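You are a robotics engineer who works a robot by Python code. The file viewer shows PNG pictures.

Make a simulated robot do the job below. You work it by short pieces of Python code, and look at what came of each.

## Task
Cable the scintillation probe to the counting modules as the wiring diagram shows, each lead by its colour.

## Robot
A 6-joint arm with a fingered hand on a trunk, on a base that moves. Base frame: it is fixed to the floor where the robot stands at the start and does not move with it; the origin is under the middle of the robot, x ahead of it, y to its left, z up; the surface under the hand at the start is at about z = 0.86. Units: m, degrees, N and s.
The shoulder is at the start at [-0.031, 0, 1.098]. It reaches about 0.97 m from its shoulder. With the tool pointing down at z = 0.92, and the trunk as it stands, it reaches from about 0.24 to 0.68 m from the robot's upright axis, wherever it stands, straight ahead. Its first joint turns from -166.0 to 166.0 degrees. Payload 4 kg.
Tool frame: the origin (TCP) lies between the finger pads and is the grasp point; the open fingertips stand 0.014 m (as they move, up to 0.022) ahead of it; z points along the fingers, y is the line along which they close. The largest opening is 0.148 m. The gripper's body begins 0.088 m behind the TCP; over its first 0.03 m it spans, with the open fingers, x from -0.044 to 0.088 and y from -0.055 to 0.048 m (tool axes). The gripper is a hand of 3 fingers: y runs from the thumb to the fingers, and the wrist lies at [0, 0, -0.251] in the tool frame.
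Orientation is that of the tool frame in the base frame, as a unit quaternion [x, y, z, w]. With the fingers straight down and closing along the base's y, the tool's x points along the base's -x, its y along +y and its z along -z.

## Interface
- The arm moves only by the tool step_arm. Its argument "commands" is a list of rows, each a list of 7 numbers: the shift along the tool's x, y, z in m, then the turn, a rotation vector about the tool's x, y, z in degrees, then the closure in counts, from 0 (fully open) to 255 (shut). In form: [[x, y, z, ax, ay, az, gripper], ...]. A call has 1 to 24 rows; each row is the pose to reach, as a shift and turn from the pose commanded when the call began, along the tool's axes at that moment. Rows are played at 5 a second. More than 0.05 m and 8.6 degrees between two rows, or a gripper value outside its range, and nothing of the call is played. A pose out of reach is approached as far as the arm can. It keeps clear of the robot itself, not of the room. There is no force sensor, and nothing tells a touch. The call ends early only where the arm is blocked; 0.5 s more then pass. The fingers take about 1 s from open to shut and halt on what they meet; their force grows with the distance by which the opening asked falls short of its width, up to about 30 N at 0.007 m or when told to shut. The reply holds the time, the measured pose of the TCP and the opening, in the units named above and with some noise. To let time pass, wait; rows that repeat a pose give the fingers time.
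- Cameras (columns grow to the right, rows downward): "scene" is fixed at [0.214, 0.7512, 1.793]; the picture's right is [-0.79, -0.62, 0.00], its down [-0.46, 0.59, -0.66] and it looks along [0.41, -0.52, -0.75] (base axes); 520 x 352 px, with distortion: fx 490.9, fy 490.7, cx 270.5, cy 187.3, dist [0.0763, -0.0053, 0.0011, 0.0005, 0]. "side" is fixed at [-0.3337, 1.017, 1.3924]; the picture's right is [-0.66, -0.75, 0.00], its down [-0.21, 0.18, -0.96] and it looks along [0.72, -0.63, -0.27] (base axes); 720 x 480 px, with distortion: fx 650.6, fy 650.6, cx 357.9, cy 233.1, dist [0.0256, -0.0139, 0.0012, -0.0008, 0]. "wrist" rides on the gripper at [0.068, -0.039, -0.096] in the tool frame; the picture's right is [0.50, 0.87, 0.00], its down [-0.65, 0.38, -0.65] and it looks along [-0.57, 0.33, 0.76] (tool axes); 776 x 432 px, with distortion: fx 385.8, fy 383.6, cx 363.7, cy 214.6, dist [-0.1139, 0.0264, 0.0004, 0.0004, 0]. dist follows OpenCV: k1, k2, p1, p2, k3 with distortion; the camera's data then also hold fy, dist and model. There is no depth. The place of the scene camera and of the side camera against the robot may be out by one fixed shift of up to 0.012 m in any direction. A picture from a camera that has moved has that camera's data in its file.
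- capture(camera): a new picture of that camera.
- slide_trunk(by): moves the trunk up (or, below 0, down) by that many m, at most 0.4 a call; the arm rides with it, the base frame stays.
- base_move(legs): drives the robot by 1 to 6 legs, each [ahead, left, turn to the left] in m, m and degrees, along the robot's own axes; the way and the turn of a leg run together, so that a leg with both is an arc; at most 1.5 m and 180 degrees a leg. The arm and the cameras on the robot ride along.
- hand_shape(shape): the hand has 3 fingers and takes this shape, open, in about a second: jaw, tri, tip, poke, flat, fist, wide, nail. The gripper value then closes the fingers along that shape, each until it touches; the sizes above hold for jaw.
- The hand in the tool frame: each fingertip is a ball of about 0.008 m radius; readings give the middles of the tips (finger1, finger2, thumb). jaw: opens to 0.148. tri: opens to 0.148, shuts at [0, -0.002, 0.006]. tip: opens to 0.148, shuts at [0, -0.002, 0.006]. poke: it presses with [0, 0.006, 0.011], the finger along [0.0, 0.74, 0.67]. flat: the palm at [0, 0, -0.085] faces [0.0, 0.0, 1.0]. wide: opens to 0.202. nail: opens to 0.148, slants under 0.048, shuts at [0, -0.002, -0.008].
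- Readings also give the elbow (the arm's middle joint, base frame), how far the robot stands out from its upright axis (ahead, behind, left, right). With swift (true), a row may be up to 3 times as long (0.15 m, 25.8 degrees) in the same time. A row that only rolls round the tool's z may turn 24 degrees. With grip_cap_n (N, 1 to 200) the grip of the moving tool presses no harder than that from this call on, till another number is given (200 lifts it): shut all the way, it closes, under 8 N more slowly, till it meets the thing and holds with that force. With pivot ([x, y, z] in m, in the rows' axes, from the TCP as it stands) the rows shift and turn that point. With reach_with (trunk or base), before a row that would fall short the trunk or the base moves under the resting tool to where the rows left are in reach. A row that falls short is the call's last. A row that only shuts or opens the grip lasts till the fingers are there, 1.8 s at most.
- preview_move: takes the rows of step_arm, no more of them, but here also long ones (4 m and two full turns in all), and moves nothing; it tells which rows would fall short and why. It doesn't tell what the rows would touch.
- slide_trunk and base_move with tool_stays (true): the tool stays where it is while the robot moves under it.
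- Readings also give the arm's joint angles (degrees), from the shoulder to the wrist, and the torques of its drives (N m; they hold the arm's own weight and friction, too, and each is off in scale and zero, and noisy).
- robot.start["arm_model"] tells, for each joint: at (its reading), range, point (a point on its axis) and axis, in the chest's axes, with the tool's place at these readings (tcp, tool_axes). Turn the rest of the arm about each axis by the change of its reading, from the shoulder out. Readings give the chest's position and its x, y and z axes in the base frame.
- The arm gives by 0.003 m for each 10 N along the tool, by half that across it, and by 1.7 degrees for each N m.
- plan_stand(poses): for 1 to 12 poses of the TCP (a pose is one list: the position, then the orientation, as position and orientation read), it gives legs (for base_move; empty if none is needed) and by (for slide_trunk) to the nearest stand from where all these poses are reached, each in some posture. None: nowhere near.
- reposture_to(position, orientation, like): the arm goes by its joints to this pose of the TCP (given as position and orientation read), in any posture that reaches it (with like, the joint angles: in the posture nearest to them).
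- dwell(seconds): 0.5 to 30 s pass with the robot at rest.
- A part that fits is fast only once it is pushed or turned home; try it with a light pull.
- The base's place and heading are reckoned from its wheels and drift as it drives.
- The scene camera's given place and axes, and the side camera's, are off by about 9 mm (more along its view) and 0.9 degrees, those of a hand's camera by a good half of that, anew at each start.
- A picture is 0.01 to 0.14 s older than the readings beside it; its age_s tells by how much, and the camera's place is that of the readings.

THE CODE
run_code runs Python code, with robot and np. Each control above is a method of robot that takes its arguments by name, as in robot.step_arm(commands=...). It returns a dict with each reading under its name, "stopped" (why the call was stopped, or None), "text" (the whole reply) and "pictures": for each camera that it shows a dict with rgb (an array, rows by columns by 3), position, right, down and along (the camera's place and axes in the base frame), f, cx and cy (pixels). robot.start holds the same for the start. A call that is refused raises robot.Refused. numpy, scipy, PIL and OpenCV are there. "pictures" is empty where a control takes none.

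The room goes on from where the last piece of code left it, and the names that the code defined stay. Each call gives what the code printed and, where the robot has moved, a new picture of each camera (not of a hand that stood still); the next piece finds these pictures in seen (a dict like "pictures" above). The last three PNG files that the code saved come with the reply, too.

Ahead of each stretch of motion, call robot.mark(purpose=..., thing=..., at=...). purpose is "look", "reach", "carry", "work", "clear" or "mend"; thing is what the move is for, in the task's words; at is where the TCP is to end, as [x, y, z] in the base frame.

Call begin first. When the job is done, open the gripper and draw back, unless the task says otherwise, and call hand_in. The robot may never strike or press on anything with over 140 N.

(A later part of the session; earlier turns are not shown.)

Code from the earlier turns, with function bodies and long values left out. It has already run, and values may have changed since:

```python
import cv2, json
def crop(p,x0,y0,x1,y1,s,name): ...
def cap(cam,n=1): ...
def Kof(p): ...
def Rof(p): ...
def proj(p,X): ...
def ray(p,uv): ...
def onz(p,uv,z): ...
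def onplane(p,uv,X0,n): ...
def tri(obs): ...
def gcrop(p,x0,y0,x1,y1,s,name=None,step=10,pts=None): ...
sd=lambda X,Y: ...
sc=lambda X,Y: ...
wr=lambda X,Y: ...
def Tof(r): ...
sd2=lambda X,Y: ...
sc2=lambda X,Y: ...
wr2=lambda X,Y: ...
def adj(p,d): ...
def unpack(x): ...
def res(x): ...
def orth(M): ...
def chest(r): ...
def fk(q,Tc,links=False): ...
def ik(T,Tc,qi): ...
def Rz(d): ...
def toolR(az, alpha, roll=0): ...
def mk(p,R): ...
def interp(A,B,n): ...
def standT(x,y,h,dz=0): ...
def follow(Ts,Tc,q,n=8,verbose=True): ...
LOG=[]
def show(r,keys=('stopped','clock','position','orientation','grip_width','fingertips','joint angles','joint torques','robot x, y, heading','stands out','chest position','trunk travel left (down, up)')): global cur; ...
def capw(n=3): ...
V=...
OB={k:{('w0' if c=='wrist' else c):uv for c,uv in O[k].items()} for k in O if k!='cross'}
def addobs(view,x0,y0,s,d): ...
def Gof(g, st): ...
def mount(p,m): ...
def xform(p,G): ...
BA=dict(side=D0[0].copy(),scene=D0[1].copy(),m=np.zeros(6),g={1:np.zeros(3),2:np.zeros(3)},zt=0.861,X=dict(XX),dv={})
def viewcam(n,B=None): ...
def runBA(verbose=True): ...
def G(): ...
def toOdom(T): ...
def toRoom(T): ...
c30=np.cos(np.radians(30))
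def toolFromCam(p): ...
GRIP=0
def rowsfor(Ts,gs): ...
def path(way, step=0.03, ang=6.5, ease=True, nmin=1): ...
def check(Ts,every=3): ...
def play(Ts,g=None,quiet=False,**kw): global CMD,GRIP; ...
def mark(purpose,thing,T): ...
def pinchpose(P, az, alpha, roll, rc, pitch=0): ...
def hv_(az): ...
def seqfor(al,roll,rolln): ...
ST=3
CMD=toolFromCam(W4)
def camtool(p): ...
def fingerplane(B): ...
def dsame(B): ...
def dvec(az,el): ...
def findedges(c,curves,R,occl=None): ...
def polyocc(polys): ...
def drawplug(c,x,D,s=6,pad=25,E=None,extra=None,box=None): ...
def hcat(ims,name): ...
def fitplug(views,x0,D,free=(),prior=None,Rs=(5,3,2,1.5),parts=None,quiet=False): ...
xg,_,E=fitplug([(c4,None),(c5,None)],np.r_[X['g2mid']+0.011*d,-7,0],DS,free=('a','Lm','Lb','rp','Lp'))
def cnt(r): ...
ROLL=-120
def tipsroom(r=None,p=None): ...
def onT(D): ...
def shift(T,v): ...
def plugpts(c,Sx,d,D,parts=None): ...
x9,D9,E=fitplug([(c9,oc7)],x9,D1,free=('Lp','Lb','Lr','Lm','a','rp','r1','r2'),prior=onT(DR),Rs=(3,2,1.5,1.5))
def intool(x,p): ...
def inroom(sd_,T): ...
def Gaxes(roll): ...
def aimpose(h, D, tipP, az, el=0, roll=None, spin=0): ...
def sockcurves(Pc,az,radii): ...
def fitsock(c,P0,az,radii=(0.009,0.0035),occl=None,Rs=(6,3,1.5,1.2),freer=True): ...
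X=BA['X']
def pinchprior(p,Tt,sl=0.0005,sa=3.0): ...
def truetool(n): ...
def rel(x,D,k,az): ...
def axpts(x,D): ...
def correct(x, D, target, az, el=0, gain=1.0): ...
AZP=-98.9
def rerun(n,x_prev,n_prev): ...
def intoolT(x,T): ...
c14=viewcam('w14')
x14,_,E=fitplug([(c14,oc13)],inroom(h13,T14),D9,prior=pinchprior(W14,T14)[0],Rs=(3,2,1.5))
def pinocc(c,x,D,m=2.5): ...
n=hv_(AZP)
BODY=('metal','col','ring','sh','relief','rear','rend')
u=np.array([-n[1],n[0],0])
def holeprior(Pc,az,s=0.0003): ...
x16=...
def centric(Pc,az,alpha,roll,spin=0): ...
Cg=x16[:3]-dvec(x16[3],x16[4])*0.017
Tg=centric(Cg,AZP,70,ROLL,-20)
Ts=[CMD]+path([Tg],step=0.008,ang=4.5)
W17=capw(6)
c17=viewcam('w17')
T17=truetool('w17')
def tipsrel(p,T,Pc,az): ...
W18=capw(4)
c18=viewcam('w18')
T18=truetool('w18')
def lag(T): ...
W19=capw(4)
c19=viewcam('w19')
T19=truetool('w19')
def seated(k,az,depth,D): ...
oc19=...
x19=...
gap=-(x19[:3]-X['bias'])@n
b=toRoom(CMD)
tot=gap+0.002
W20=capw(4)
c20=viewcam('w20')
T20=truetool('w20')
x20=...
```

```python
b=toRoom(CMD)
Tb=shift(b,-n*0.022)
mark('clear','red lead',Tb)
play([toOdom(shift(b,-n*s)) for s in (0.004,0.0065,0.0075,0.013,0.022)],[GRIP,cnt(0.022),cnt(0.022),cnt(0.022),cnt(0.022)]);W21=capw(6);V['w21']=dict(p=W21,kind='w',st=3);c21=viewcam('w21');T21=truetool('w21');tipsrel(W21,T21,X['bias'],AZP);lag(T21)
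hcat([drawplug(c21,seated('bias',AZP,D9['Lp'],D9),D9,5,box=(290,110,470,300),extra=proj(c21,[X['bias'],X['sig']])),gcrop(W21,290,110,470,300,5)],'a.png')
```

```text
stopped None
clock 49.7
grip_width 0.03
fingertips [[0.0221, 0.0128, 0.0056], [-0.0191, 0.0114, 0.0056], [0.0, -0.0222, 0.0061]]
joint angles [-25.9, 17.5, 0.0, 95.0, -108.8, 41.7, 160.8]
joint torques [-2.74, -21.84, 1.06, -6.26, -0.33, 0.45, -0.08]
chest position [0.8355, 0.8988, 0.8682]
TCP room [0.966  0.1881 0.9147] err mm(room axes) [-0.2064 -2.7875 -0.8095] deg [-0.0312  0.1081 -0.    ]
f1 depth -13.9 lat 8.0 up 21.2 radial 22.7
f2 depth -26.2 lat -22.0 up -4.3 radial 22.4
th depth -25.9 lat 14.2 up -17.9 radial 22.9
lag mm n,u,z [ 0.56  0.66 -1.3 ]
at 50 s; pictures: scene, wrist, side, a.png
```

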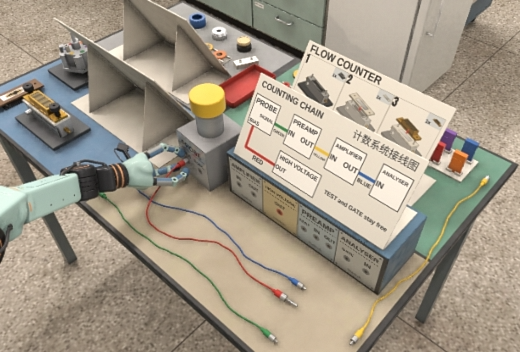

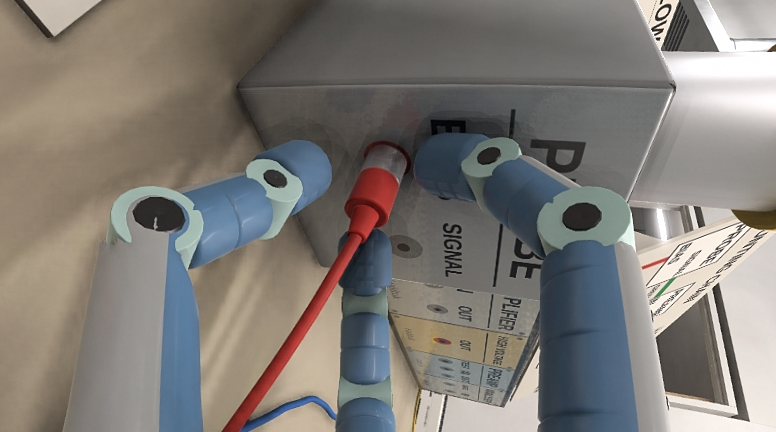

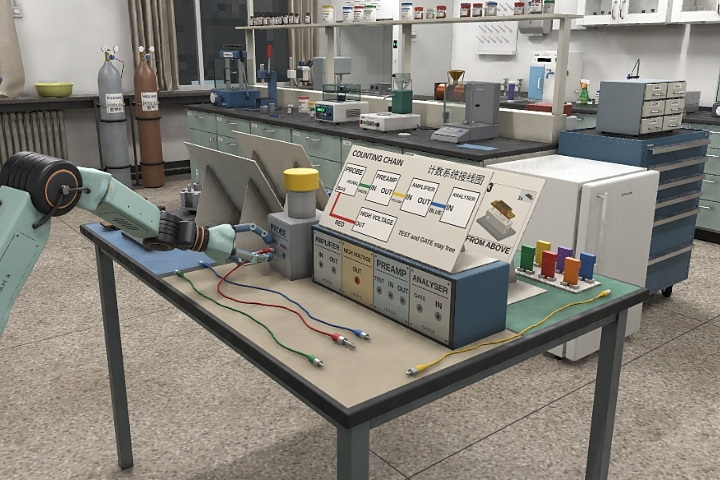

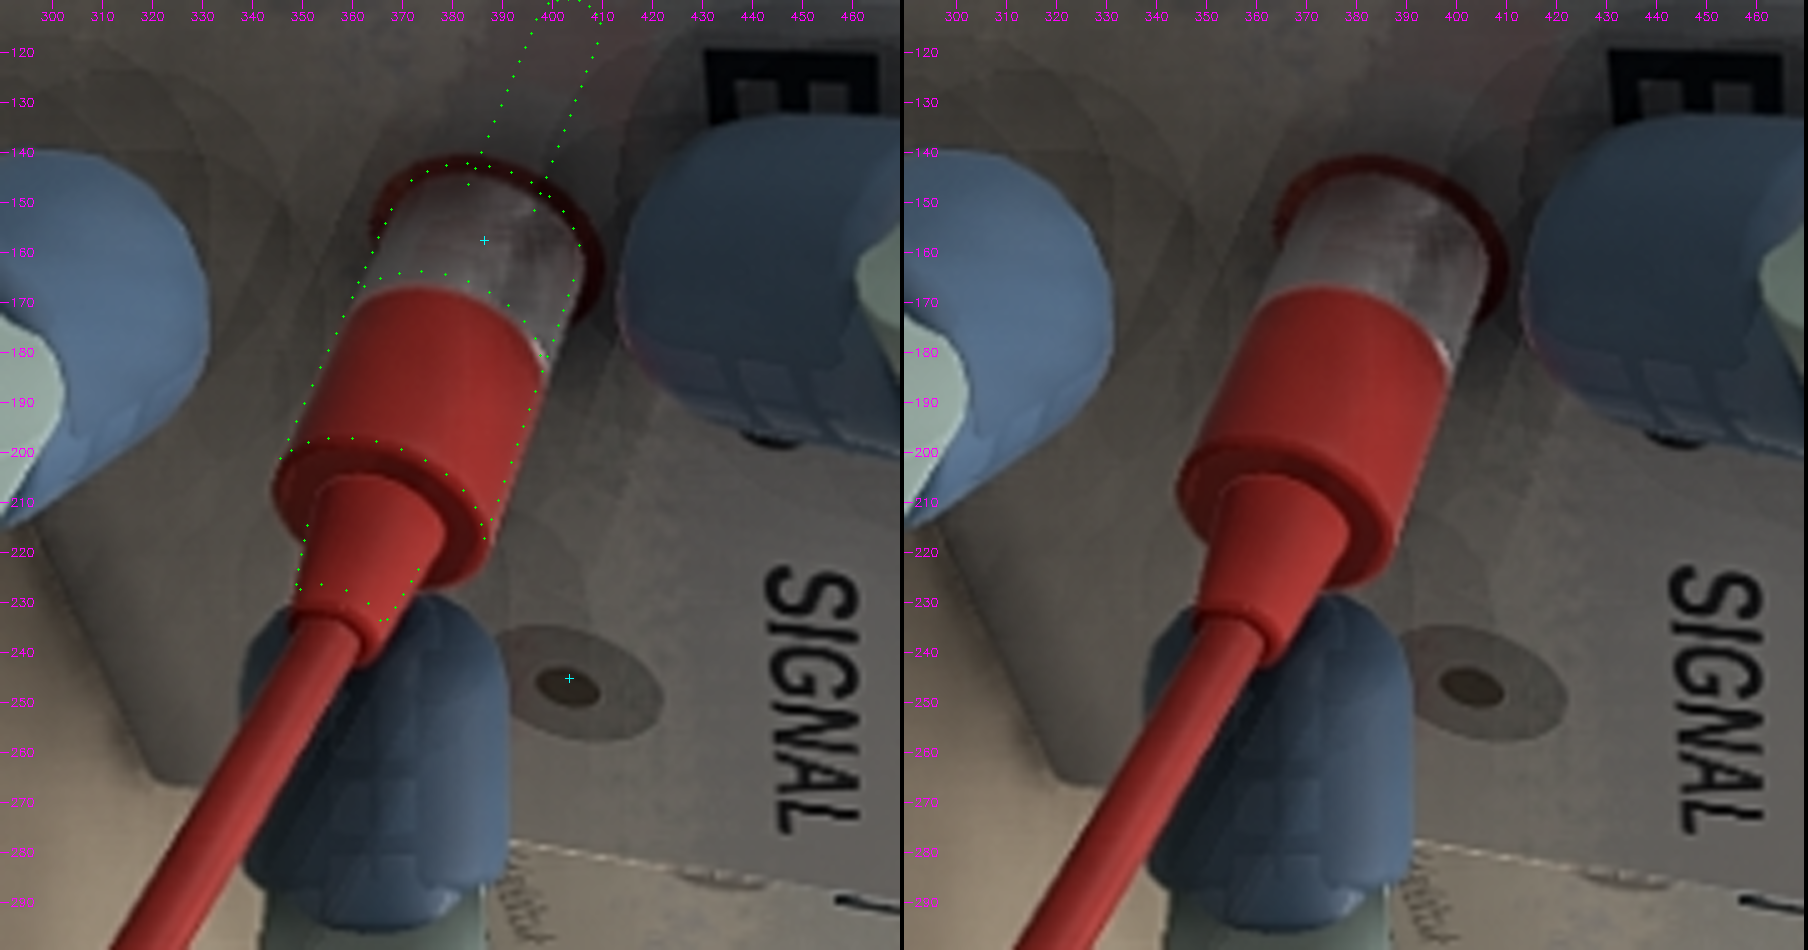

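```python
ZT=BA['zt']+0.0002;print(ZT)
Pc,uv,xx,m=fitsock(c21,X['sig'],AZP,radii=(0.009,0.0031),occl=polyocc([[(330,220),(394,228),(394,300),(330,300)]]));OB['sig']['w21']=tuple(uv);print(xx*1000,m)
Pc,uv,xx,m=fitsock(c17,X['sig'],AZP,radii=(0.009,0.0031));OB['sig']['w17']=tuple(uv);print(xx*1000,m)
for k_ in ('w15','w16','w18','w19','w20'): V.pop(k_)
Pc,uv,xx,m=fitsock(c14,X['bias'],AZP,occl=pinocc(c14,x14,D9));OB['bias']['w14']=tuple(uv)
c4,c5,c6,c12=[viewcam(k) for k in ('w4','w5','w6','w12')]
DS=dict(a=0.0061,Lm=0.012,Lb=0.0274,rp=0.0026,Lp=0.008,Lr=0.0102,r1=0.0043,r2=0.0029)
xg,_,E=fitplug([(c4,None),(c5,None),(c12,None)],xg,DS,prior=onT(DS),parts=BODY,Rs=(3,2,1.5))
AL=56
def hoverpose(x,az,back=0.0195,h=0.004,rpre=0.0205,rc=0.0155,roll=None,al=None):
    al=al or AL;Pp=x[:3]-back*dvec(x[3],0);Pp[2]=ZT+0.008+h
    return pinchpose(Pp-0.5*(rpre-rc)*np.cos(np.radians(al))*hv_(az),az,al,ROLL if roll is None else roll,rpre)
Th=hoverpose(xg,xg[3],h=0.006)
b=toRoom(CMD)
way=[mk(b[:3,3]-n*0.015+u*0.008+[0,0,0.035],toolR(AZP,60,ROLL)),mk([1.01,0.29,0.975],toolR(-68,38,ROLL)),mk([1.06,0.345,0.94],toolR(-20,50,ROLL)),shift(Th,[-0.002,0,0.025]),Th]
Ts=path(way,step=0.025,ang=6.5);print(len(Ts));check(Ts,2)
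```

```text
0.8602455140600797
[-1.3657 -0.2508  9.1661  3.0958] 0.11625743919188566
[0.0289 0.3374 9.0706 3.1394] 0.09572875736701572
fit [1.1023 0.355  0.8649] [-3.42 -0.21] {} n 228 med 0.25 sd [0.03 0.04 0.08] [0.11 0.19]
22
0 [0.9677 0.1929 0.9205] [ -26.   16.   95. -105.   40.  160.] 0.0 
2 [0.9735 0.2006 0.9405] [-25.  12.  93. -89.  33. 154.] 0.0 
4 [0.9821 0.219  0.9546] [-24.   8.  92. -67.  27. 133.] 0.0 
6 [0.9934 0.2476 0.9629] [-22.   4.  92. -34.  26.  95.] 0.0 
8 [1.0047 0.2764 0.971 ] [-20.   3.  89.  -8.  34.  64.] 0.0 
10 [1.0169 0.2974 0.97  ] [-17.   2.  89.   9.  38.  40.] 0.0 
12 [1.0297 0.3117 0.9612] [-14.   1.  93.  29.  38.  13.] 0.0 
14 [1.0426 0.3259 0.9522] [-11.   2.  94.  44.  44. -10.] 0.0 
16 [1.0552 0.3396 0.9432] [ -9.   5.  94.  52.  52. -27.] 0.0 
18 [1.0695 0.3503 0.9264] [ -7.   9.  91.  58.  62. -41.] 0.0 
20 [1.0812 0.3562 0.8983] [ -7.  15.  90.  60.  68. -50.] 0.0 
21 [1.0822 0.3562 0.8861] [ -7.  16.  90.  61.  67. -52.] 0.0
at 50 s; pictures: none, as the robot has not moved
```

```python
ZC=0.8685 # height of the tips' middles when they touch the table
ZT=0.8600
def hoverpose(x,az,back=0.0195,h=0.004,rpre=0.0205,rc=0.0155,roll=None,al=None):
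    al=al or AL;Pp=x[:3]-back*dvec(x[3],0);Pp[2]=ZC+h
    return pinchpose(Pp-0.5*(rpre-rc)*np.cos(np.radians(al))*hv_(az),az,al,ROLL if roll is None else roll,rpre)
mark('clear','red lead',way[0]);play(Ts[:4],cnt(0.022),grip_cap_n=4,quiet=True)
mark('reach','green lead',Th);play(Ts[4:],[cnt(0.022)]*4+[cnt(0.0202)]*(len(Ts)-8))
NV=[30]
def look(nf=5):
    NV[0]+=1;nm='w%d'%NV[0];p=capw(nf);VV[nm]=dict(p=p,kind='w',st=ST);c=xform(mount(p,BA['m']),G());T=toRoom(toolFromCam(p));c['name']=nm;return p,c,T
VV={}
def fingerocc(p,which=(0,2),r=0.0105):
    # outline of the near fingers' last two links in the hand camera
    ct=camtool(p);polys=[]
    for i in which:
        t=np.array(p['tips'][i]);e=np.r_[t[:2]/np.linalg.norm(t[:2]),0];rr=np.linalg.norm(t[:2])
        dip=t+e*0.0135+[0,0,-0.016];pip=e*(0.047+0.45*(rr-0.016))+[0,0,-0.039];base=e*0.036+[0,0,-0.085]
        for A,B,ra,rb in ((t,dip,r-0.001,r+0.001),(dip,pip,r+0.001,r+0.001),(pip,base*0.5+pip*0.5,r+0.002,r+0.002)):
            pts=[]
            for P,q in ((A,ra),(B,rb)):
                v=P-ct['position'];v/=np.linalg.norm(v);a=np.cross(v,[0,0,1.]);a/=np.linalg.norm(a);b=np.cross(v,a);th=np.linspace(0,2*np.pi,16)[:,None]
                pts.append(proj(ct,P+q*(np.cos(th)*a+np.sin(th)*b)))
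            polys.append(cv2.convexHull(np.vstack(pts).astype(np.float32))[:,0])
    f=polyocc(polys);f.polys=polys;return f
p,c,T=look();oc=fingerocc(p)
xg2,_,E=fitplug([(c,oc)],xg,DS,prior=onT(DS),parts=BODY,Rs=(6,4,3,2,1.5))
def tipsvs(p,T,x):
    tp=np.array(p['tips'])@T[:3,:3].T+T[:3,3];lo=[1,2] if ROLL==-120 else [0,1];mid=tp[lo].mean(0);d=dvec(x[3],0);lat=np.array([-d[1],d[0],0])
    print('pinch along %.1f lat %.1f height over contact %.1f (each %s) spread %.1f'%((mid-x[:3])@d*1e3,(mid-x[:3])@lat*1e3,(mid[2]-ZC)*1e3,np.round((tp[lo,2]-ZC)*1e3,1),np.linalg.norm(tp[lo[0]]-tp[lo[1]])*1e3));return mid
mid=tipsvs(p,T,xg2)
hcat([drawplug(c,xg2,DS,6,box=(280,120,460,290),extra=np.vstack(oc.polys))],'a.png')
```

```text
TCP room [0.9771 0.2056 0.9486] err mm(room axes) [-0.2987 -1.628  -1.4255] deg [-0.2526 -0.254   0.2264]
stopped None
clock 55.0
grip_width 0.0236
fingertips [[0.0168, 0.0102, 0.0057], [-0.0171, 0.0103, 0.0062], [0.0, -0.0205, 0.0051]]
joint angles [-6.6, 16.1, 0.0, 89.8, 61.2, 67.2, -51.5]
joint torques [-2.28, -21.58, 1.06, -5.59, 0.74, 0.25, -0.01]
chest position [0.8354, 0.8989, 0.8682]
TCP room [1.0816 0.3557 0.8865] err mm(room axes) [-0.5119 -0.4257  0.4017] deg [-0.1626  0.3396  0.0711]
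fit [1.1017 0.3557 0.8654] [-4.01 -0.71] {} n 60 med 0.12 sd [0.15 0.16 0.2 ] [0.22 0.26]
pinch along -20.4 lat -0.7 height over contact 6.4 (each [6.3 6.5]) spread 35.2
at 55 s; pictures: scene, wrist, side, a.png
```

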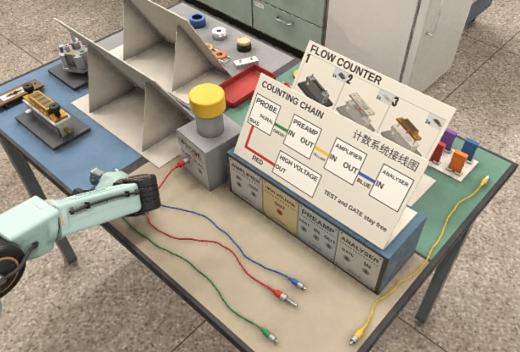

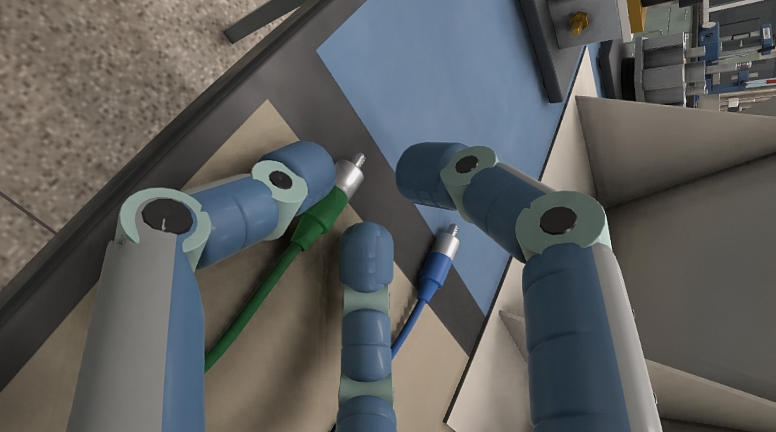

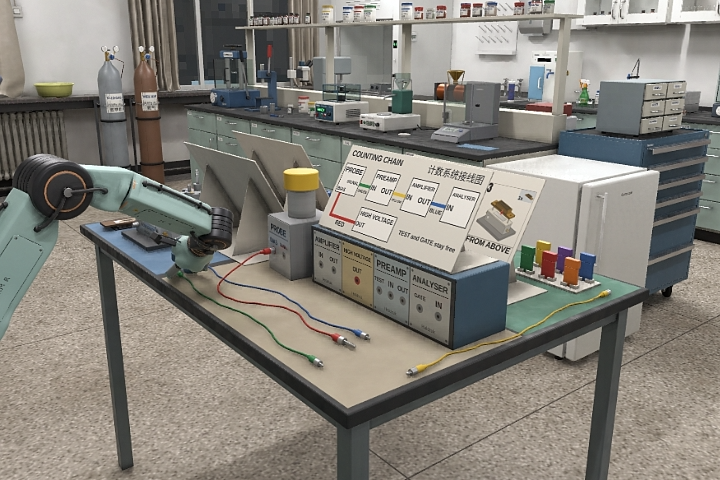

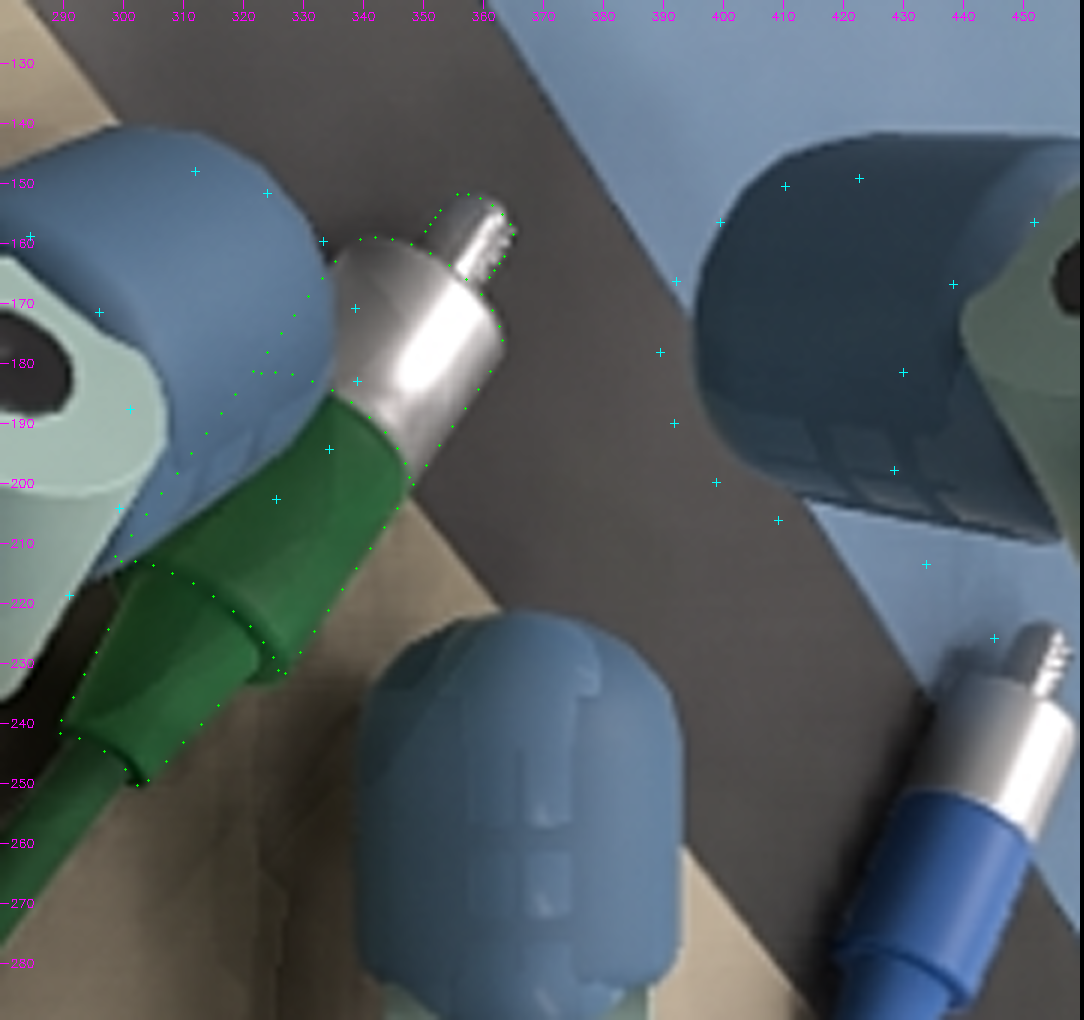

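```python
def grasp(p,T,x,thing,back=0.0205,rc=0.0152,press=0.0012,rq=0.0142,al=None):
    al=np.radians(al or AL);mid=tipsvs(p,T,x);d=dvec(x[3],0);lat=np.array([-d[1],d[0],0])
    lo=[1,2] if ROLL==-120 else [0,1];tp=np.array(p['tips'])[lo];rn=np.linalg.norm(tp[0]-tp[1])/2/c30
    fin=mid+0.5*(rn-rc)*(np.cos(al)*d+np.sin(al)*np.array([0,0,1.]))
    tgt=x[:3]-back*d;tgt[2]=ZC-press;dl=tgt-fin;Tg=shift(toRoom(CMD),dl);print('move',dl*1000)
    mark('reach',thing,Tg)
    play([toOdom(shift(Tg,[0,0,z])) for z in (0.0035,0.0012,0,0,0)],[GRIP,cnt(rc+0.003),cnt(rc+0.003),cnt(rq),cnt(rq)],grip_cap_n=4)
grasp(p,T,xg2,'green lead')
p1,c1,T1=look();oc=fingerocc(p1);mid=tipsvs(p1,T1,xg2)
xg3,_,E=fitplug([(c1,oc)],xg2,DS,prior=pinchprior(p1,T1)[0],Rs=(5,3,2,1.5));mid=tipsvs(p1,T1,xg3)
hcat([drawplug(c1,xg3,DS,6,box=(280,130,440,290))],'a.png')
```

```text
pinch along -20.4 lat -0.7 height over contact 6.4 (each [6.3 6.5]) spread 35.2
move [-1.4985  0.807  -9.7574]
stopped None
clock 56.6
grip_width 0.0162
fingertips [[0.0088, 0.005, 0.0038], [-0.0113, 0.0079, 0.0049], [-0.0001, -0.0144, 0.0049]]
joint angles [-6.4, 16.5, 0.0, 90.7, 61.7, 66.7, -52.8]
joint torques [-1.89, -20.4, 1.04, -5.56, 0.56, 0.11, -0.04]
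chest position [0.8354, 0.8989, 0.8682]
TCP room [1.0798 0.3559 0.878 ] err mm(room axes) [-0.8214 -1.126   1.6591] deg [-0.1762  0.1726  0.174 ]
pinch along -20.0 lat -0.6 height over contact 0.6 (each [ 1.1 -0. ]) spread 25.0
fit [1.1019 0.3552 0.8658] [-4.65 -2.54] {} n 58 med 0.2 sd [0.25 0.24 0.3 ] [0.25 0.31]
pinch along -20.2 lat -0.3 height over contact 0.6 (each [ 1.1 -0. ]) spread 25.0
at 57 s; pictures: scene, wrist, side, a.png
```

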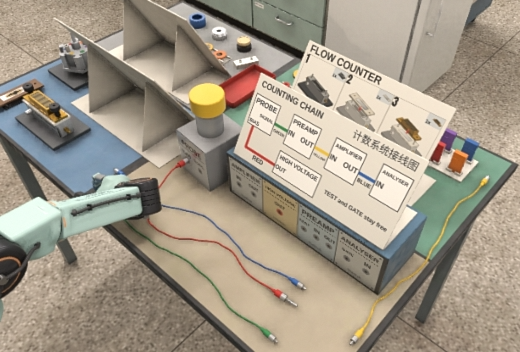

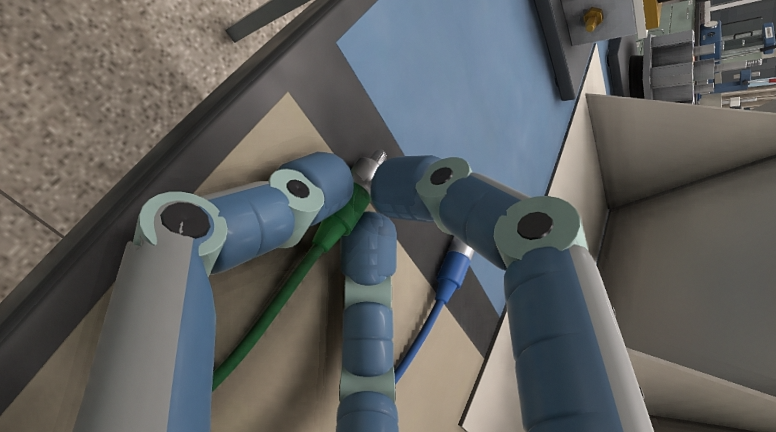

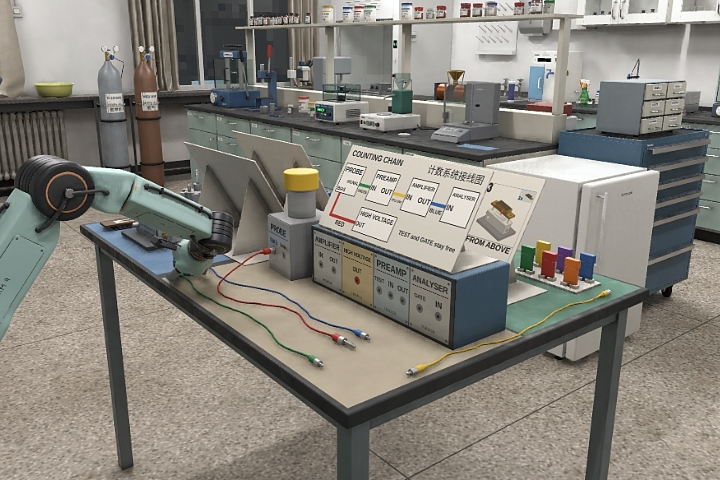

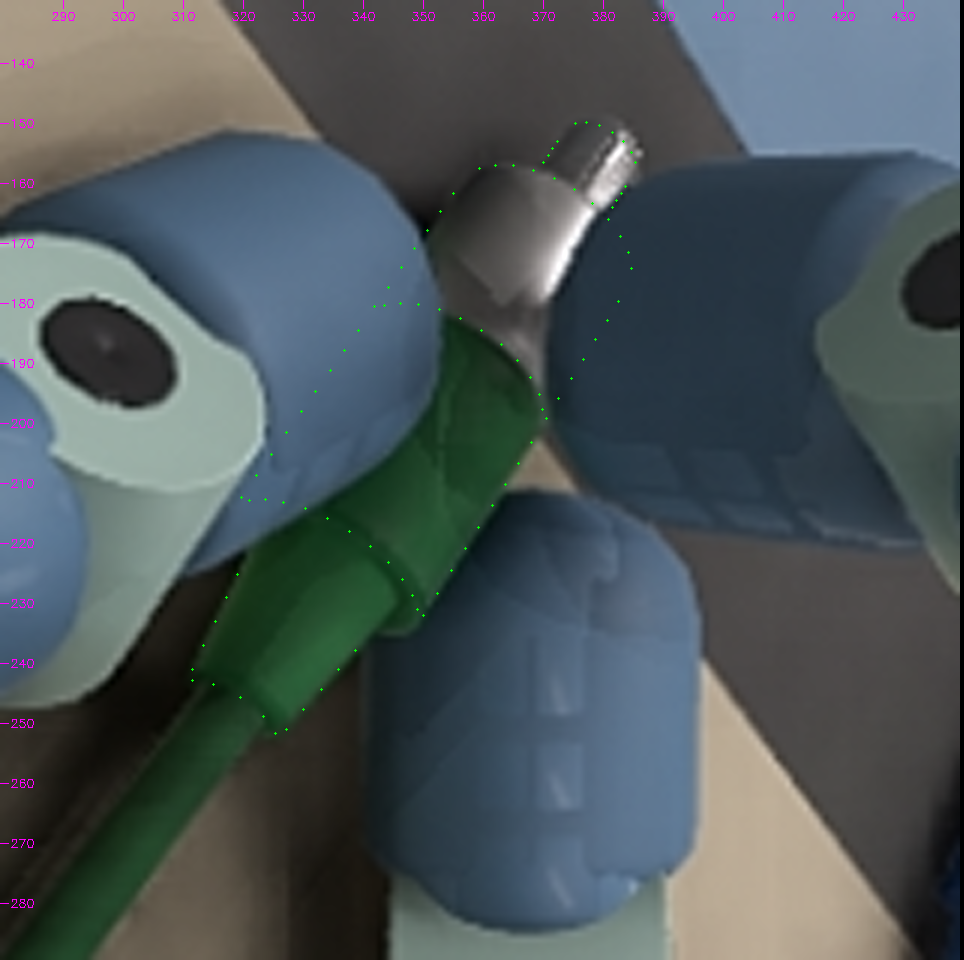

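```python
def lift(thing,to):
    b=toRoom(CMD);to=np.array(to);mark('carry',thing,shift(b,to))
    play([toOdom(shift(b,[to[0]*a,to[1]*a,to[2]*h])) for a,h in ((0,.1),(.03,.26),(.2,.48),(.55,.74),(1,1))])
hg=intoolT(xg3,T1)
lift('green lead',[-0.015,-0.008,0.05])
p2,c2,T2=look();oc=fingerocc(p2)
xg4,_,E=fitplug([(c2,oc)],inroom(hg,T2),DS,prior=pinchprior(p2,T2)[0],Rs=(4,3,2,1.5));mid=tipsvs(p2,T2,xg4);hg=intoolT(xg4,T2);print(hg)
hcat([drawplug(c2,xg4,DS,6,box=(280,130,440,290))],'a.png')
Ta=aimpose(hg,DS,X['sig']-hv_(AZP)*0.014,AZP)
Ts=path([mk([1.02,0.31,0.965],toolR(-35,44,ROLL)),mk([0.945,0.26,0.975],toolR(-72,38,ROLL)),shift(Ta,-hv_(AZP)*0.012+[0,0,0.012]),Ta],step=0.025,ang=5.5);print(len(Ts));check(Ts,2)
```

```text
stopped None
clock 58.0
grip_width 0.0151
fingertips [[0.0088, 0.005, 0.0038], [-0.0117, 0.0073, 0.0053], [-0.0001, -0.0144, 0.0049]]
joint angles [-4.5, 14.6, 0.0, 84.9, 59.0, 72.0, -46.6]
joint torques [-1.81, -20.87, 1.07, -5.89, 0.91, 0.24, -0.09]
chest position [0.8354, 0.8988, 0.8682]
TCP room [1.0628 0.348  0.9273] err mm(room axes) [-2.8364 -1.0158  0.9591] deg [-0.3263  0.1351  0.2219]
fit [1.0874 0.3457 0.9112] [-4.64 -2.98] {} n 60 med 0.26 sd [0.26 0.24 0.31] [0.26 0.32]
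pinch along -22.0 lat 0.8 height over contact 48.6 (each [48.8 48.4]) spread 24.6
(array([-0.0002,  0.0012,  0.0267]), array([0.4327, 0.2737, 0.859 ]))
21
0 [1.062  0.3458 0.9294] [ -5.  13.  86.  58.  70. -45.] 0.0 
2 [1.0473 0.3333 0.9419] [ -5.   9.  88.  55.  62. -35.] 0.0 
4 [1.0326 0.3208 0.9543] [ -6.   6.  89.  49.  55. -23.] 0.0 
6 [1.0163 0.3077 0.9648] [-8.  4. 88. 40. 49. -8.] 0.0 
8 [0.9952 0.2935 0.9683] [-9.  3. 88. 32. 44.  6.] 0.0 
10 [0.9735 0.279  0.9712] [-9.  3. 87. 22. 41. 23.] 0.0 
12 [0.9523 0.2647 0.9736] [-11.   4.  84.   9.  41.  41.] 0.0 
14 [0.939  0.2528 0.9669] [-12.   3.  89.  -2.  32.  58.] 0.0 
16 [0.9302 0.2422 0.9553] [-14.   3.  95. -27.  21.  88.] 0.0 
18 [0.9216 0.2318 0.9437] [-17.   4.  99. -71.  20. 137.] 0.0 
20 [0.9163 0.2159 0.9271] [-17.   7.  99. -87.  21. 155.] 0.0
at 58 s; pictures: scene, wrist, side, a.png
```

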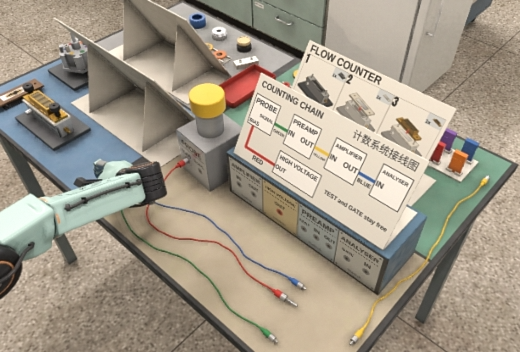

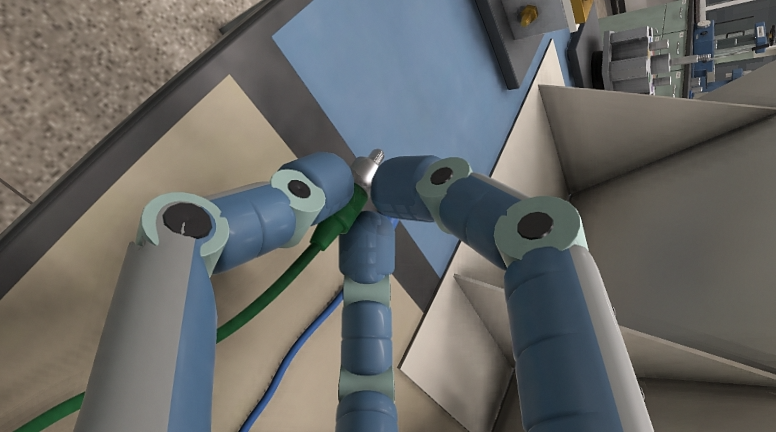

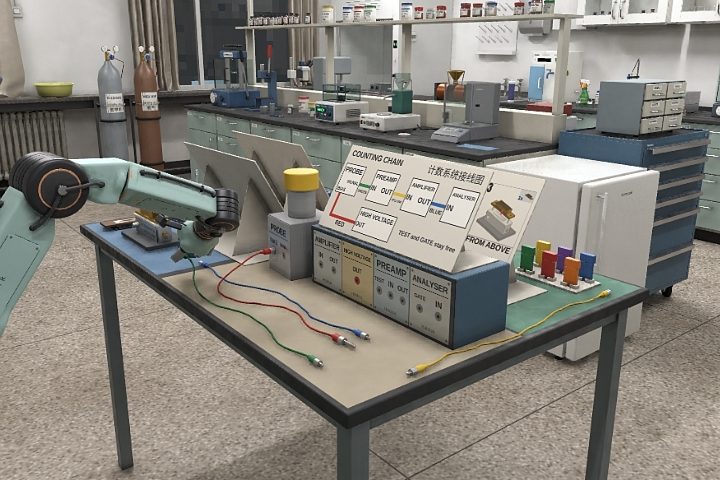

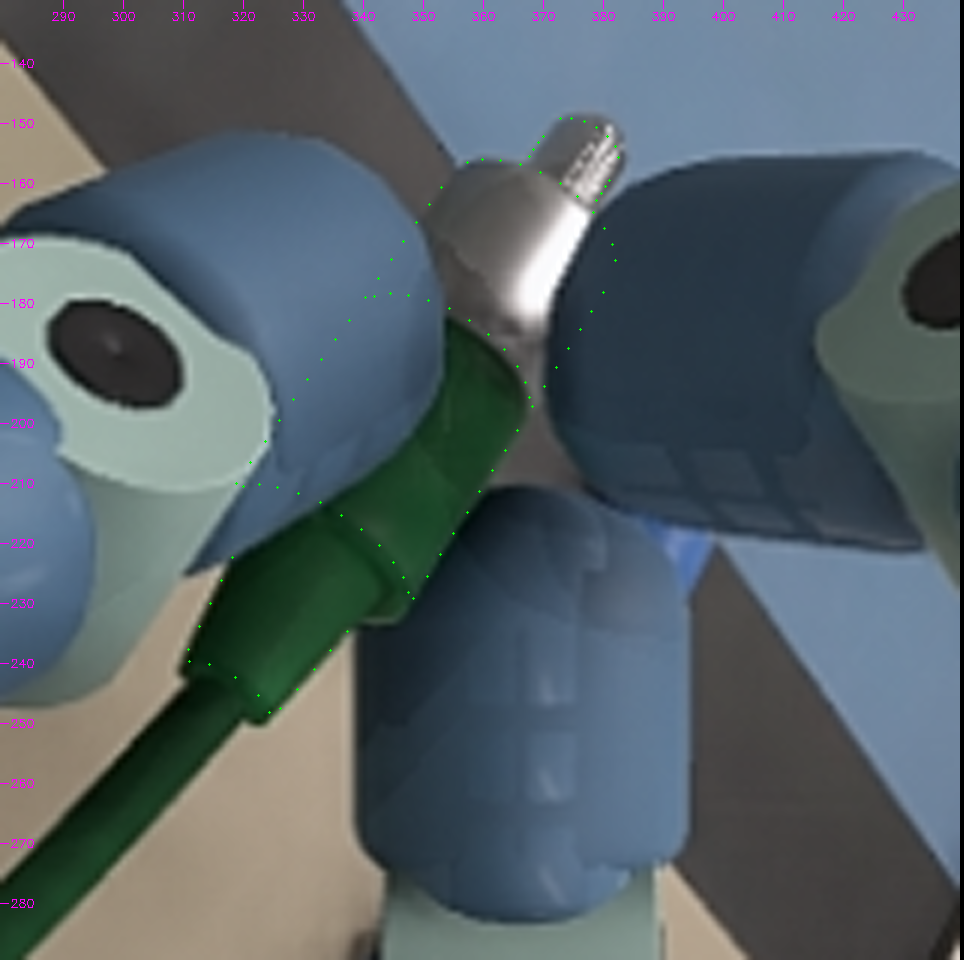

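```python
hg=intoolT(xg3,T1)
Ta=aimpose((hg[0],(hg[1]+0.03*np.array([c30,.5,0]))),DS,X['sig']-hv_(AZP)*0.012,AZP)
Ts=path([mk([1.02,0.31,0.965],toolR(-35,44,ROLL)),mk([0.945,0.26,0.975],toolR(-72,38,ROLL)),shift(Ta,-hv_(AZP)*0.012+[0,0,0.012]),Ta],step=0.025,ang=6);check(Ts,50)
mark('carry','green lead',Ta)
play(Ts);p3,c3,T3=look(8);oc=fingerocc(p3)
xg5,_,E=fitplug([(c3,oc)],inroom(intoolT(xg4,T2),T3),DS,prior=pinchprior(p3,T3)[0],Rs=(5,4,3,2,1.5));mid=tipsvs(p3,T3,xg5);print('axis vs pinch',(xg5[2]-np.sin(np.radians(xg5[4]))*0.02-mid[2])*1e3)
po=pinocc(c3,xg5,DS)
Pc,uv,xx,m=fitsock(c3,X['sig'],AZP,radii=(0.009,0.0031),occl=lambda q:po(q)|oc(q));print(uv,xx*1000,m);rel(xg5,DS,Pc,AZP)
hcat([drawplug(c3,xg5,DS,7,box=(300,100,440,265),extra=[uv])],'a.png')
```

```text
0 [1.0616 0.3455 0.9298] [ -5.  13.  86.  58.  69. -45.] 0.0 
18 [0.9147 0.2118 0.9249] [-16.   8.  97. -78.  21. 146.] 0.0 
stopped None
clock 62.3
grip_width 0.0134
fingertips [[0.0121, 0.007, 0.0064], [-0.0126, 0.007, 0.0061], [-0.0008, -0.0133, 0.0065]]
joint angles [-16.3, 8.4, 0.0, 96.6, -76.6, 20.8, 144.6]
joint torques [-2.18, -19.7, 1.09, -6.27, -0.23, -0.05, 0.0]
chest position [0.8355, 0.8989, 0.8682]
TCP room [0.9158 0.2111 0.9257] err mm(room axes) [ 1.0531 -0.6937  0.7712] deg [ 0.2362 -0.1429  0.1202]
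fit [0.913  0.1902 0.9117] [-98.14  -0.31] {} n 13 med 0.05 sd [1.1  0.48 1.57] [2.78 4.08]
pinch along -20.1 lat 0.0 height over contact 45.9 (each [45.9 45.9]) spread 23.5
axis vs pinch -2.599825726219973
[395.9814 137.0002] [ 1.0968 -0.0754  9.0403  3.1397] 0.13593124639771662
tip rel socket mm: depth -11.26 lateral(left+) 0.31 up -2.14 | yaw 0.76 pitch -0.31
at 62 s; pictures: scene, wrist, side, a.png
```

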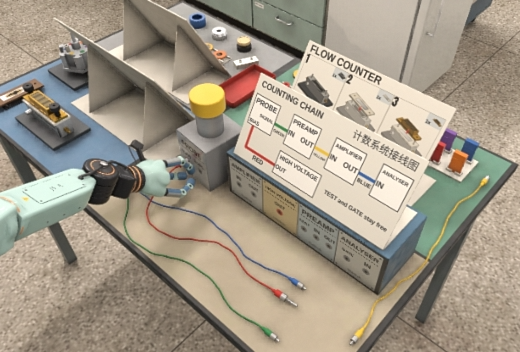

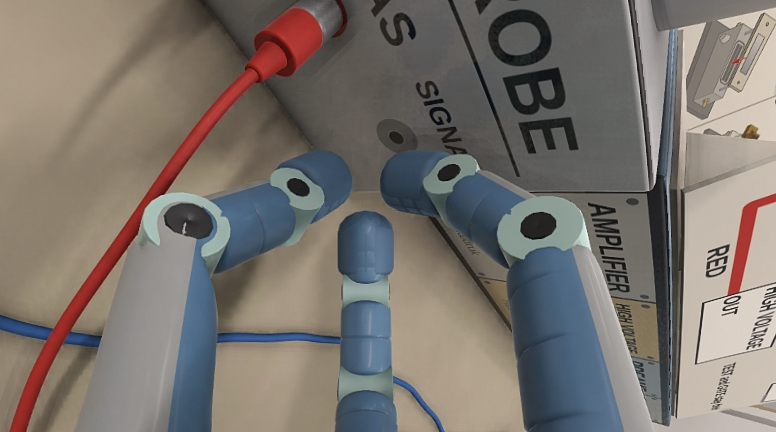

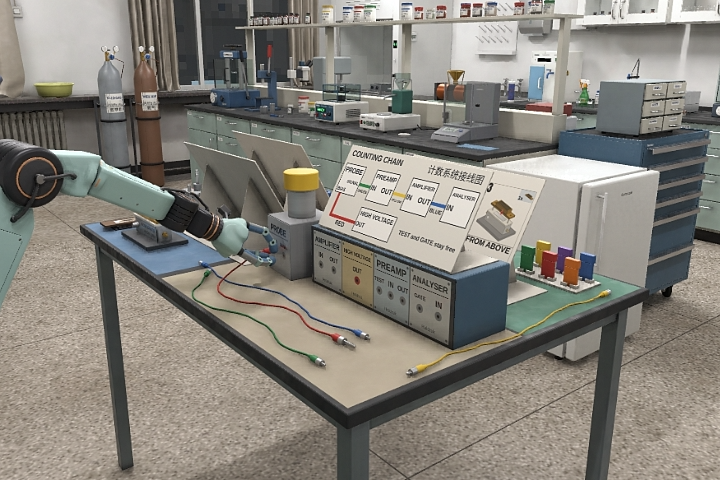

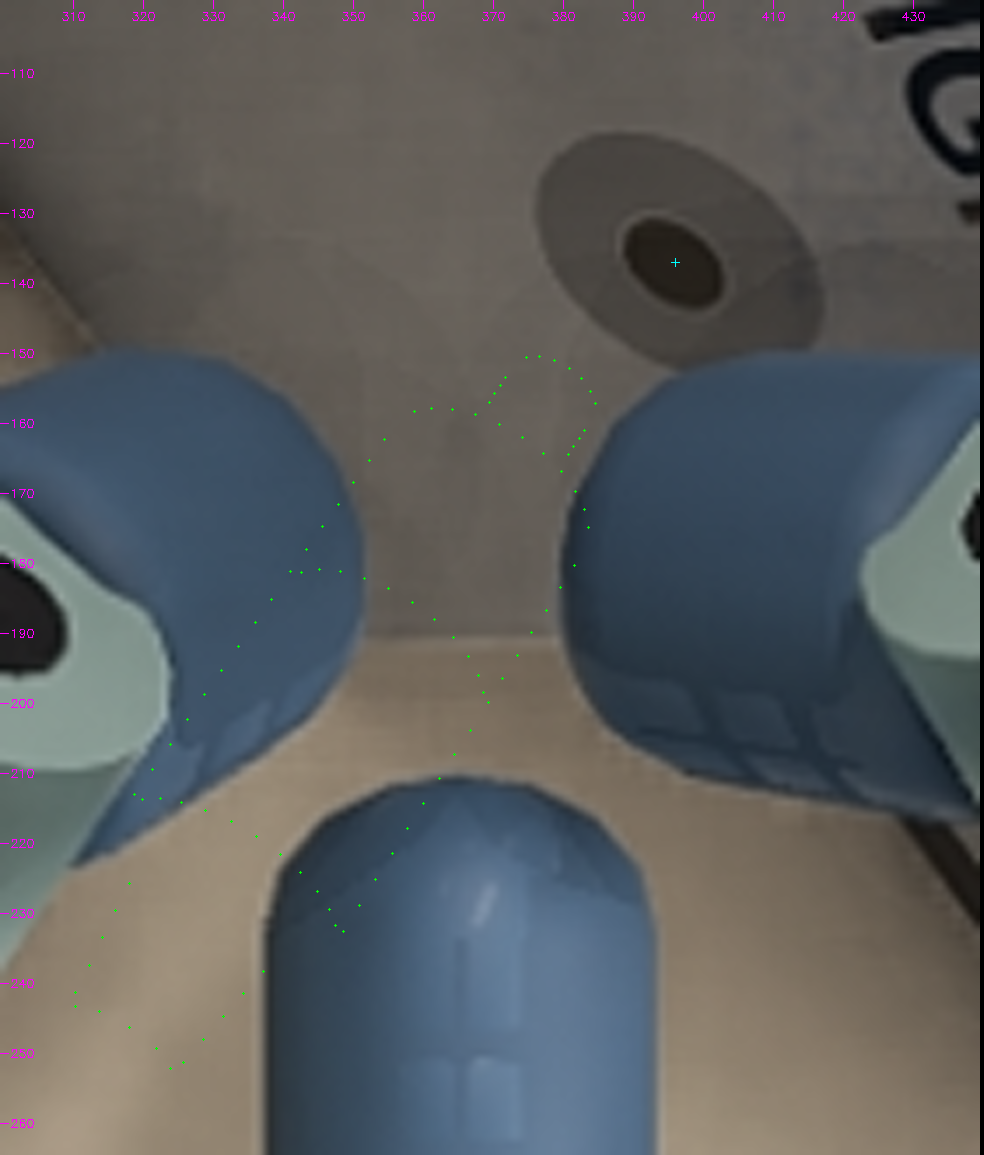

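```python
Sx={c:cap(c,8) for c in ['side','scene']}
CS=dict(viewcam('side'),rgb=Sx['side']['rgb']);CC=dict(viewcam('scene'),rgb=Sx['scene']['rgb'])
gcrop(CS,175,235,295,325,10,'a.png',step=5);gcrop(CC,95,150,215,250,10,'b.png',step=5)
for r_ in LOG[-4:]: print(r_['grip_width'],r_['fingertips'])
```

```text
0.0236 [[0.0168, 0.0102, 0.0057], [-0.0171, 0.0103, 0.0062], [0.0, -0.0205, 0.0051]]
0.0162 [[0.0088, 0.005, 0.0038], [-0.0113, 0.0079, 0.0049], [-0.0001, -0.0144, 0.0049]]
0.0151 [[0.0088, 0.005, 0.0038], [-0.0117, 0.0073, 0.0053], [-0.0001, -0.0144, 0.0049]]
0.0134 [[0.0121, 0.007, 0.0064], [-0.0126, 0.007, 0.0061], [-0.0008, -0.0133, 0.0065]]
at 62 s; pictures: a.png, b.png
```

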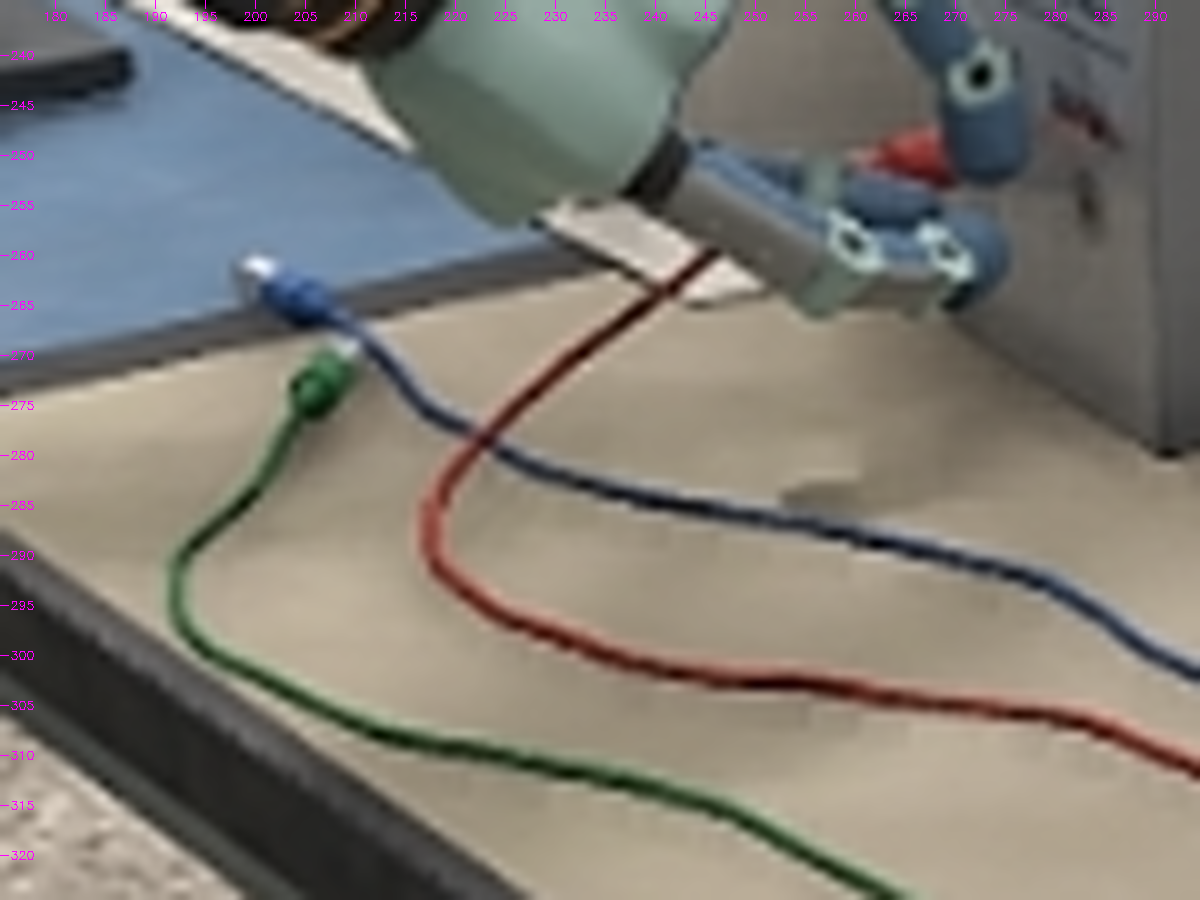

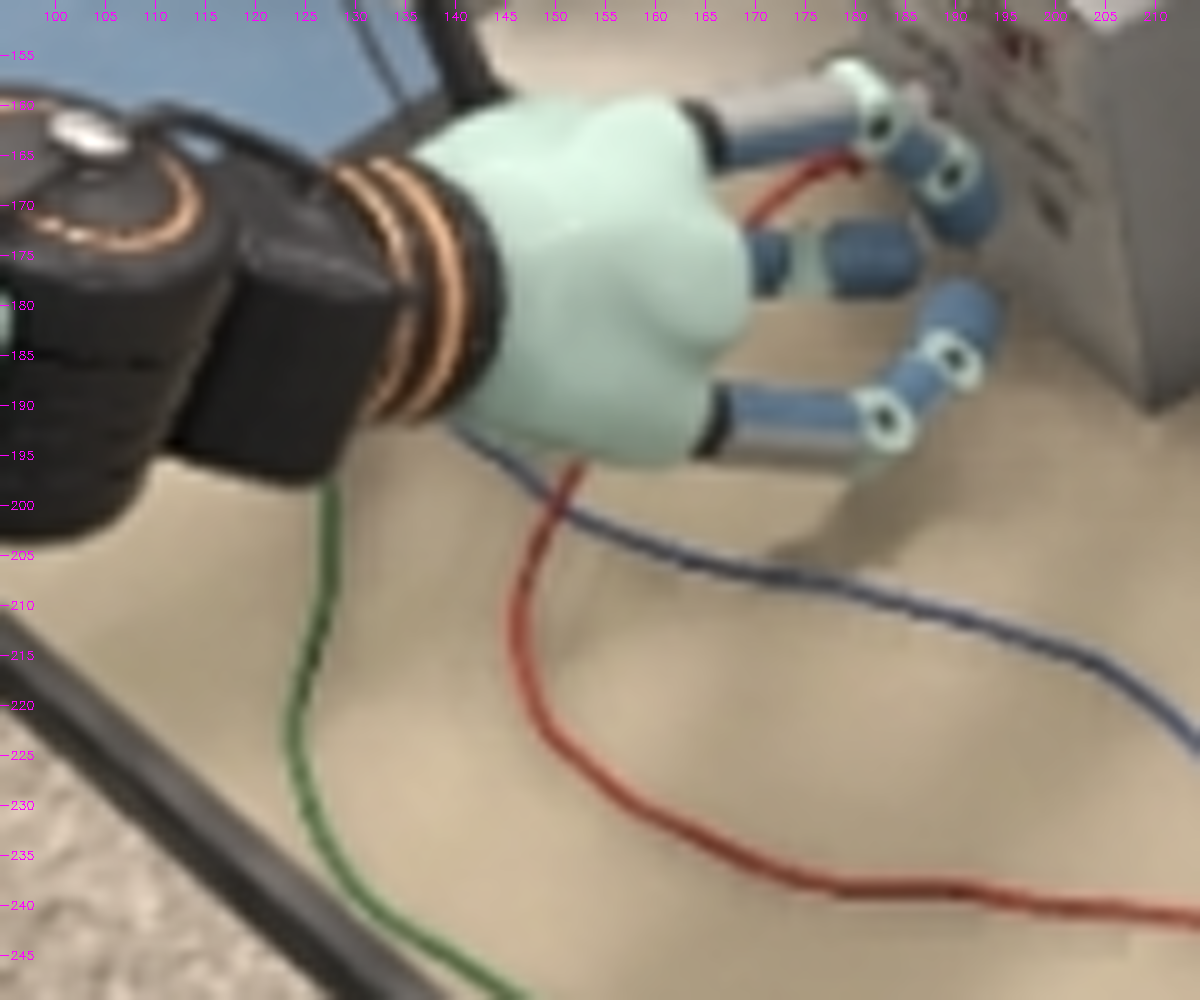

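```python
s3=lambda X_,Y_:(175+X_/10-.5,235+Y_/10-.5)
a=onz(CS,s3(334,360),0.866);b_=onz(CS,s3(303,410),0.866);c_=onz(CS,s3(350,342),0.866);print(a,b_,c_,np.degrees(np.arctan2(*(c_-b_)[1::-1])),np.linalg.norm(c_-b_))
for q in [(280,460),(245,510),(185,560),(177,610),(210,655),(300,700),(400,740),(700,810)]: print('g',onz(CS,s3(*q),0.862)[:2],end=' ')
print()
for q in [(340,320),(390,370),(430,415),(550,470),(800,520),(1030,570)]: print('b',onz(CS,s3(*q),0.862)[:2],end=' ')
print()
for q in [(440,500),(432,560),(500,620),(650,670),(830,687),(1060,715)]: print('r',onz(CS,s3(*q),0.862)[:2],end=' ')
print('edge',onz(CS,s3(0,535),0.86),onz(CS,s3(520,895),0.86))
```

```text
[1.0527 0.2947 0.866 ] [1.0254 0.3181 0.866 ] [1.0621 0.2852 0.866 ] -41.915314148194724 0.049278254098850505
g [1.008  0.3339] g [0.9834 0.3562] g [0.9635 0.3819] g [0.9368 0.3978] g [0.908  0.4051] g [0.8721 0.4031] g [0.8385 0.3981] g [0.7652 0.3706] 
b [1.0891 0.2732] b [1.0475 0.2826] b [1.0124 0.2917] b [0.9604 0.2898] b [0.8938 0.2638] b [0.8329 0.2421] 
r [0.9596 0.3192] r [0.9268 0.3401] r [0.8846 0.3474] r [0.8376 0.338 ] r [0.8038 0.3141] r [0.7584 0.286 ] edge [1.0104 0.4036 0.86  ] [0.7563 0.4179 0.86  ]
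at 62 s; pictures: none, as the robot has not moved
```

```python
xg=np.r_[np.array([1.050,0.297,0.866])+0.012*hv_(-42),-42,0]
AL=56
Th=hoverpose(xg,-42,h=0.025)
b=toRoom(CMD)
way=[mk(b[:3,3]-n*0.03+[0.01,0,0.03],toolR(-90,44,ROLL)),mk([1.0,0.285,0.945],toolR(-65,42,ROLL)),Th]
Ts=path(way,step=0.025,ang=6);check(Ts,2)
mark('mend','green lead',Th)
play(Ts,cnt(0.0202));p,c,T=look();oc=fingerocc(p)
hcat([drawplug(c,xg,DS,4,box=(200,80,480,300))],'a.png')
```

```text
0 [0.9174 0.2172 0.9304] [-16.   7.  96. -66.  21. 133.] 0.0 
2 [0.9286 0.2389 0.9518] [-15.   5.  90. -26.  29.  91.] 0.0 
4 [0.9571 0.2585 0.951 ] [-15.   3.  92. -11.  29.  69.] 0.0 
6 [0.9886 0.278  0.9465] [-16.   2.  94.   5.  29.  48.] 0.0 
8 [1.0118 0.2897 0.9344] [-14.   2.  98.  27.  26.  19.] 0.0 
10 [1.0302 0.297  0.9178] [-12.   3. 103.  59.  27. -18.] 0.0 
12 [1.044  0.3024 0.9054] [-10.   5. 105.  75.  32. -40.] 0.0 
stopped None
clock 65.3
grip_width 0.0262
fingertips [[0.0173, 0.0095, 0.0057], [-0.0169, 0.0098, 0.0061], [-0.0002, -0.0197, 0.0064]]
joint angles [-9.7, 5.0, 0.0, 104.2, 75.1, 32.1, -39.7]
joint torques [-2.04, -18.12, 1.02, -6.3, 0.47, 0.23, -0.03]
chest position [0.8354, 0.8989, 0.8682]
TCP room [1.0437 0.3005 0.9056] err mm(room axes) [-0.208  -1.9316  0.2472] deg [-0.2053  0.19    0.1141]
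at 65 s; pictures: scene, wrist, side, a.png
```

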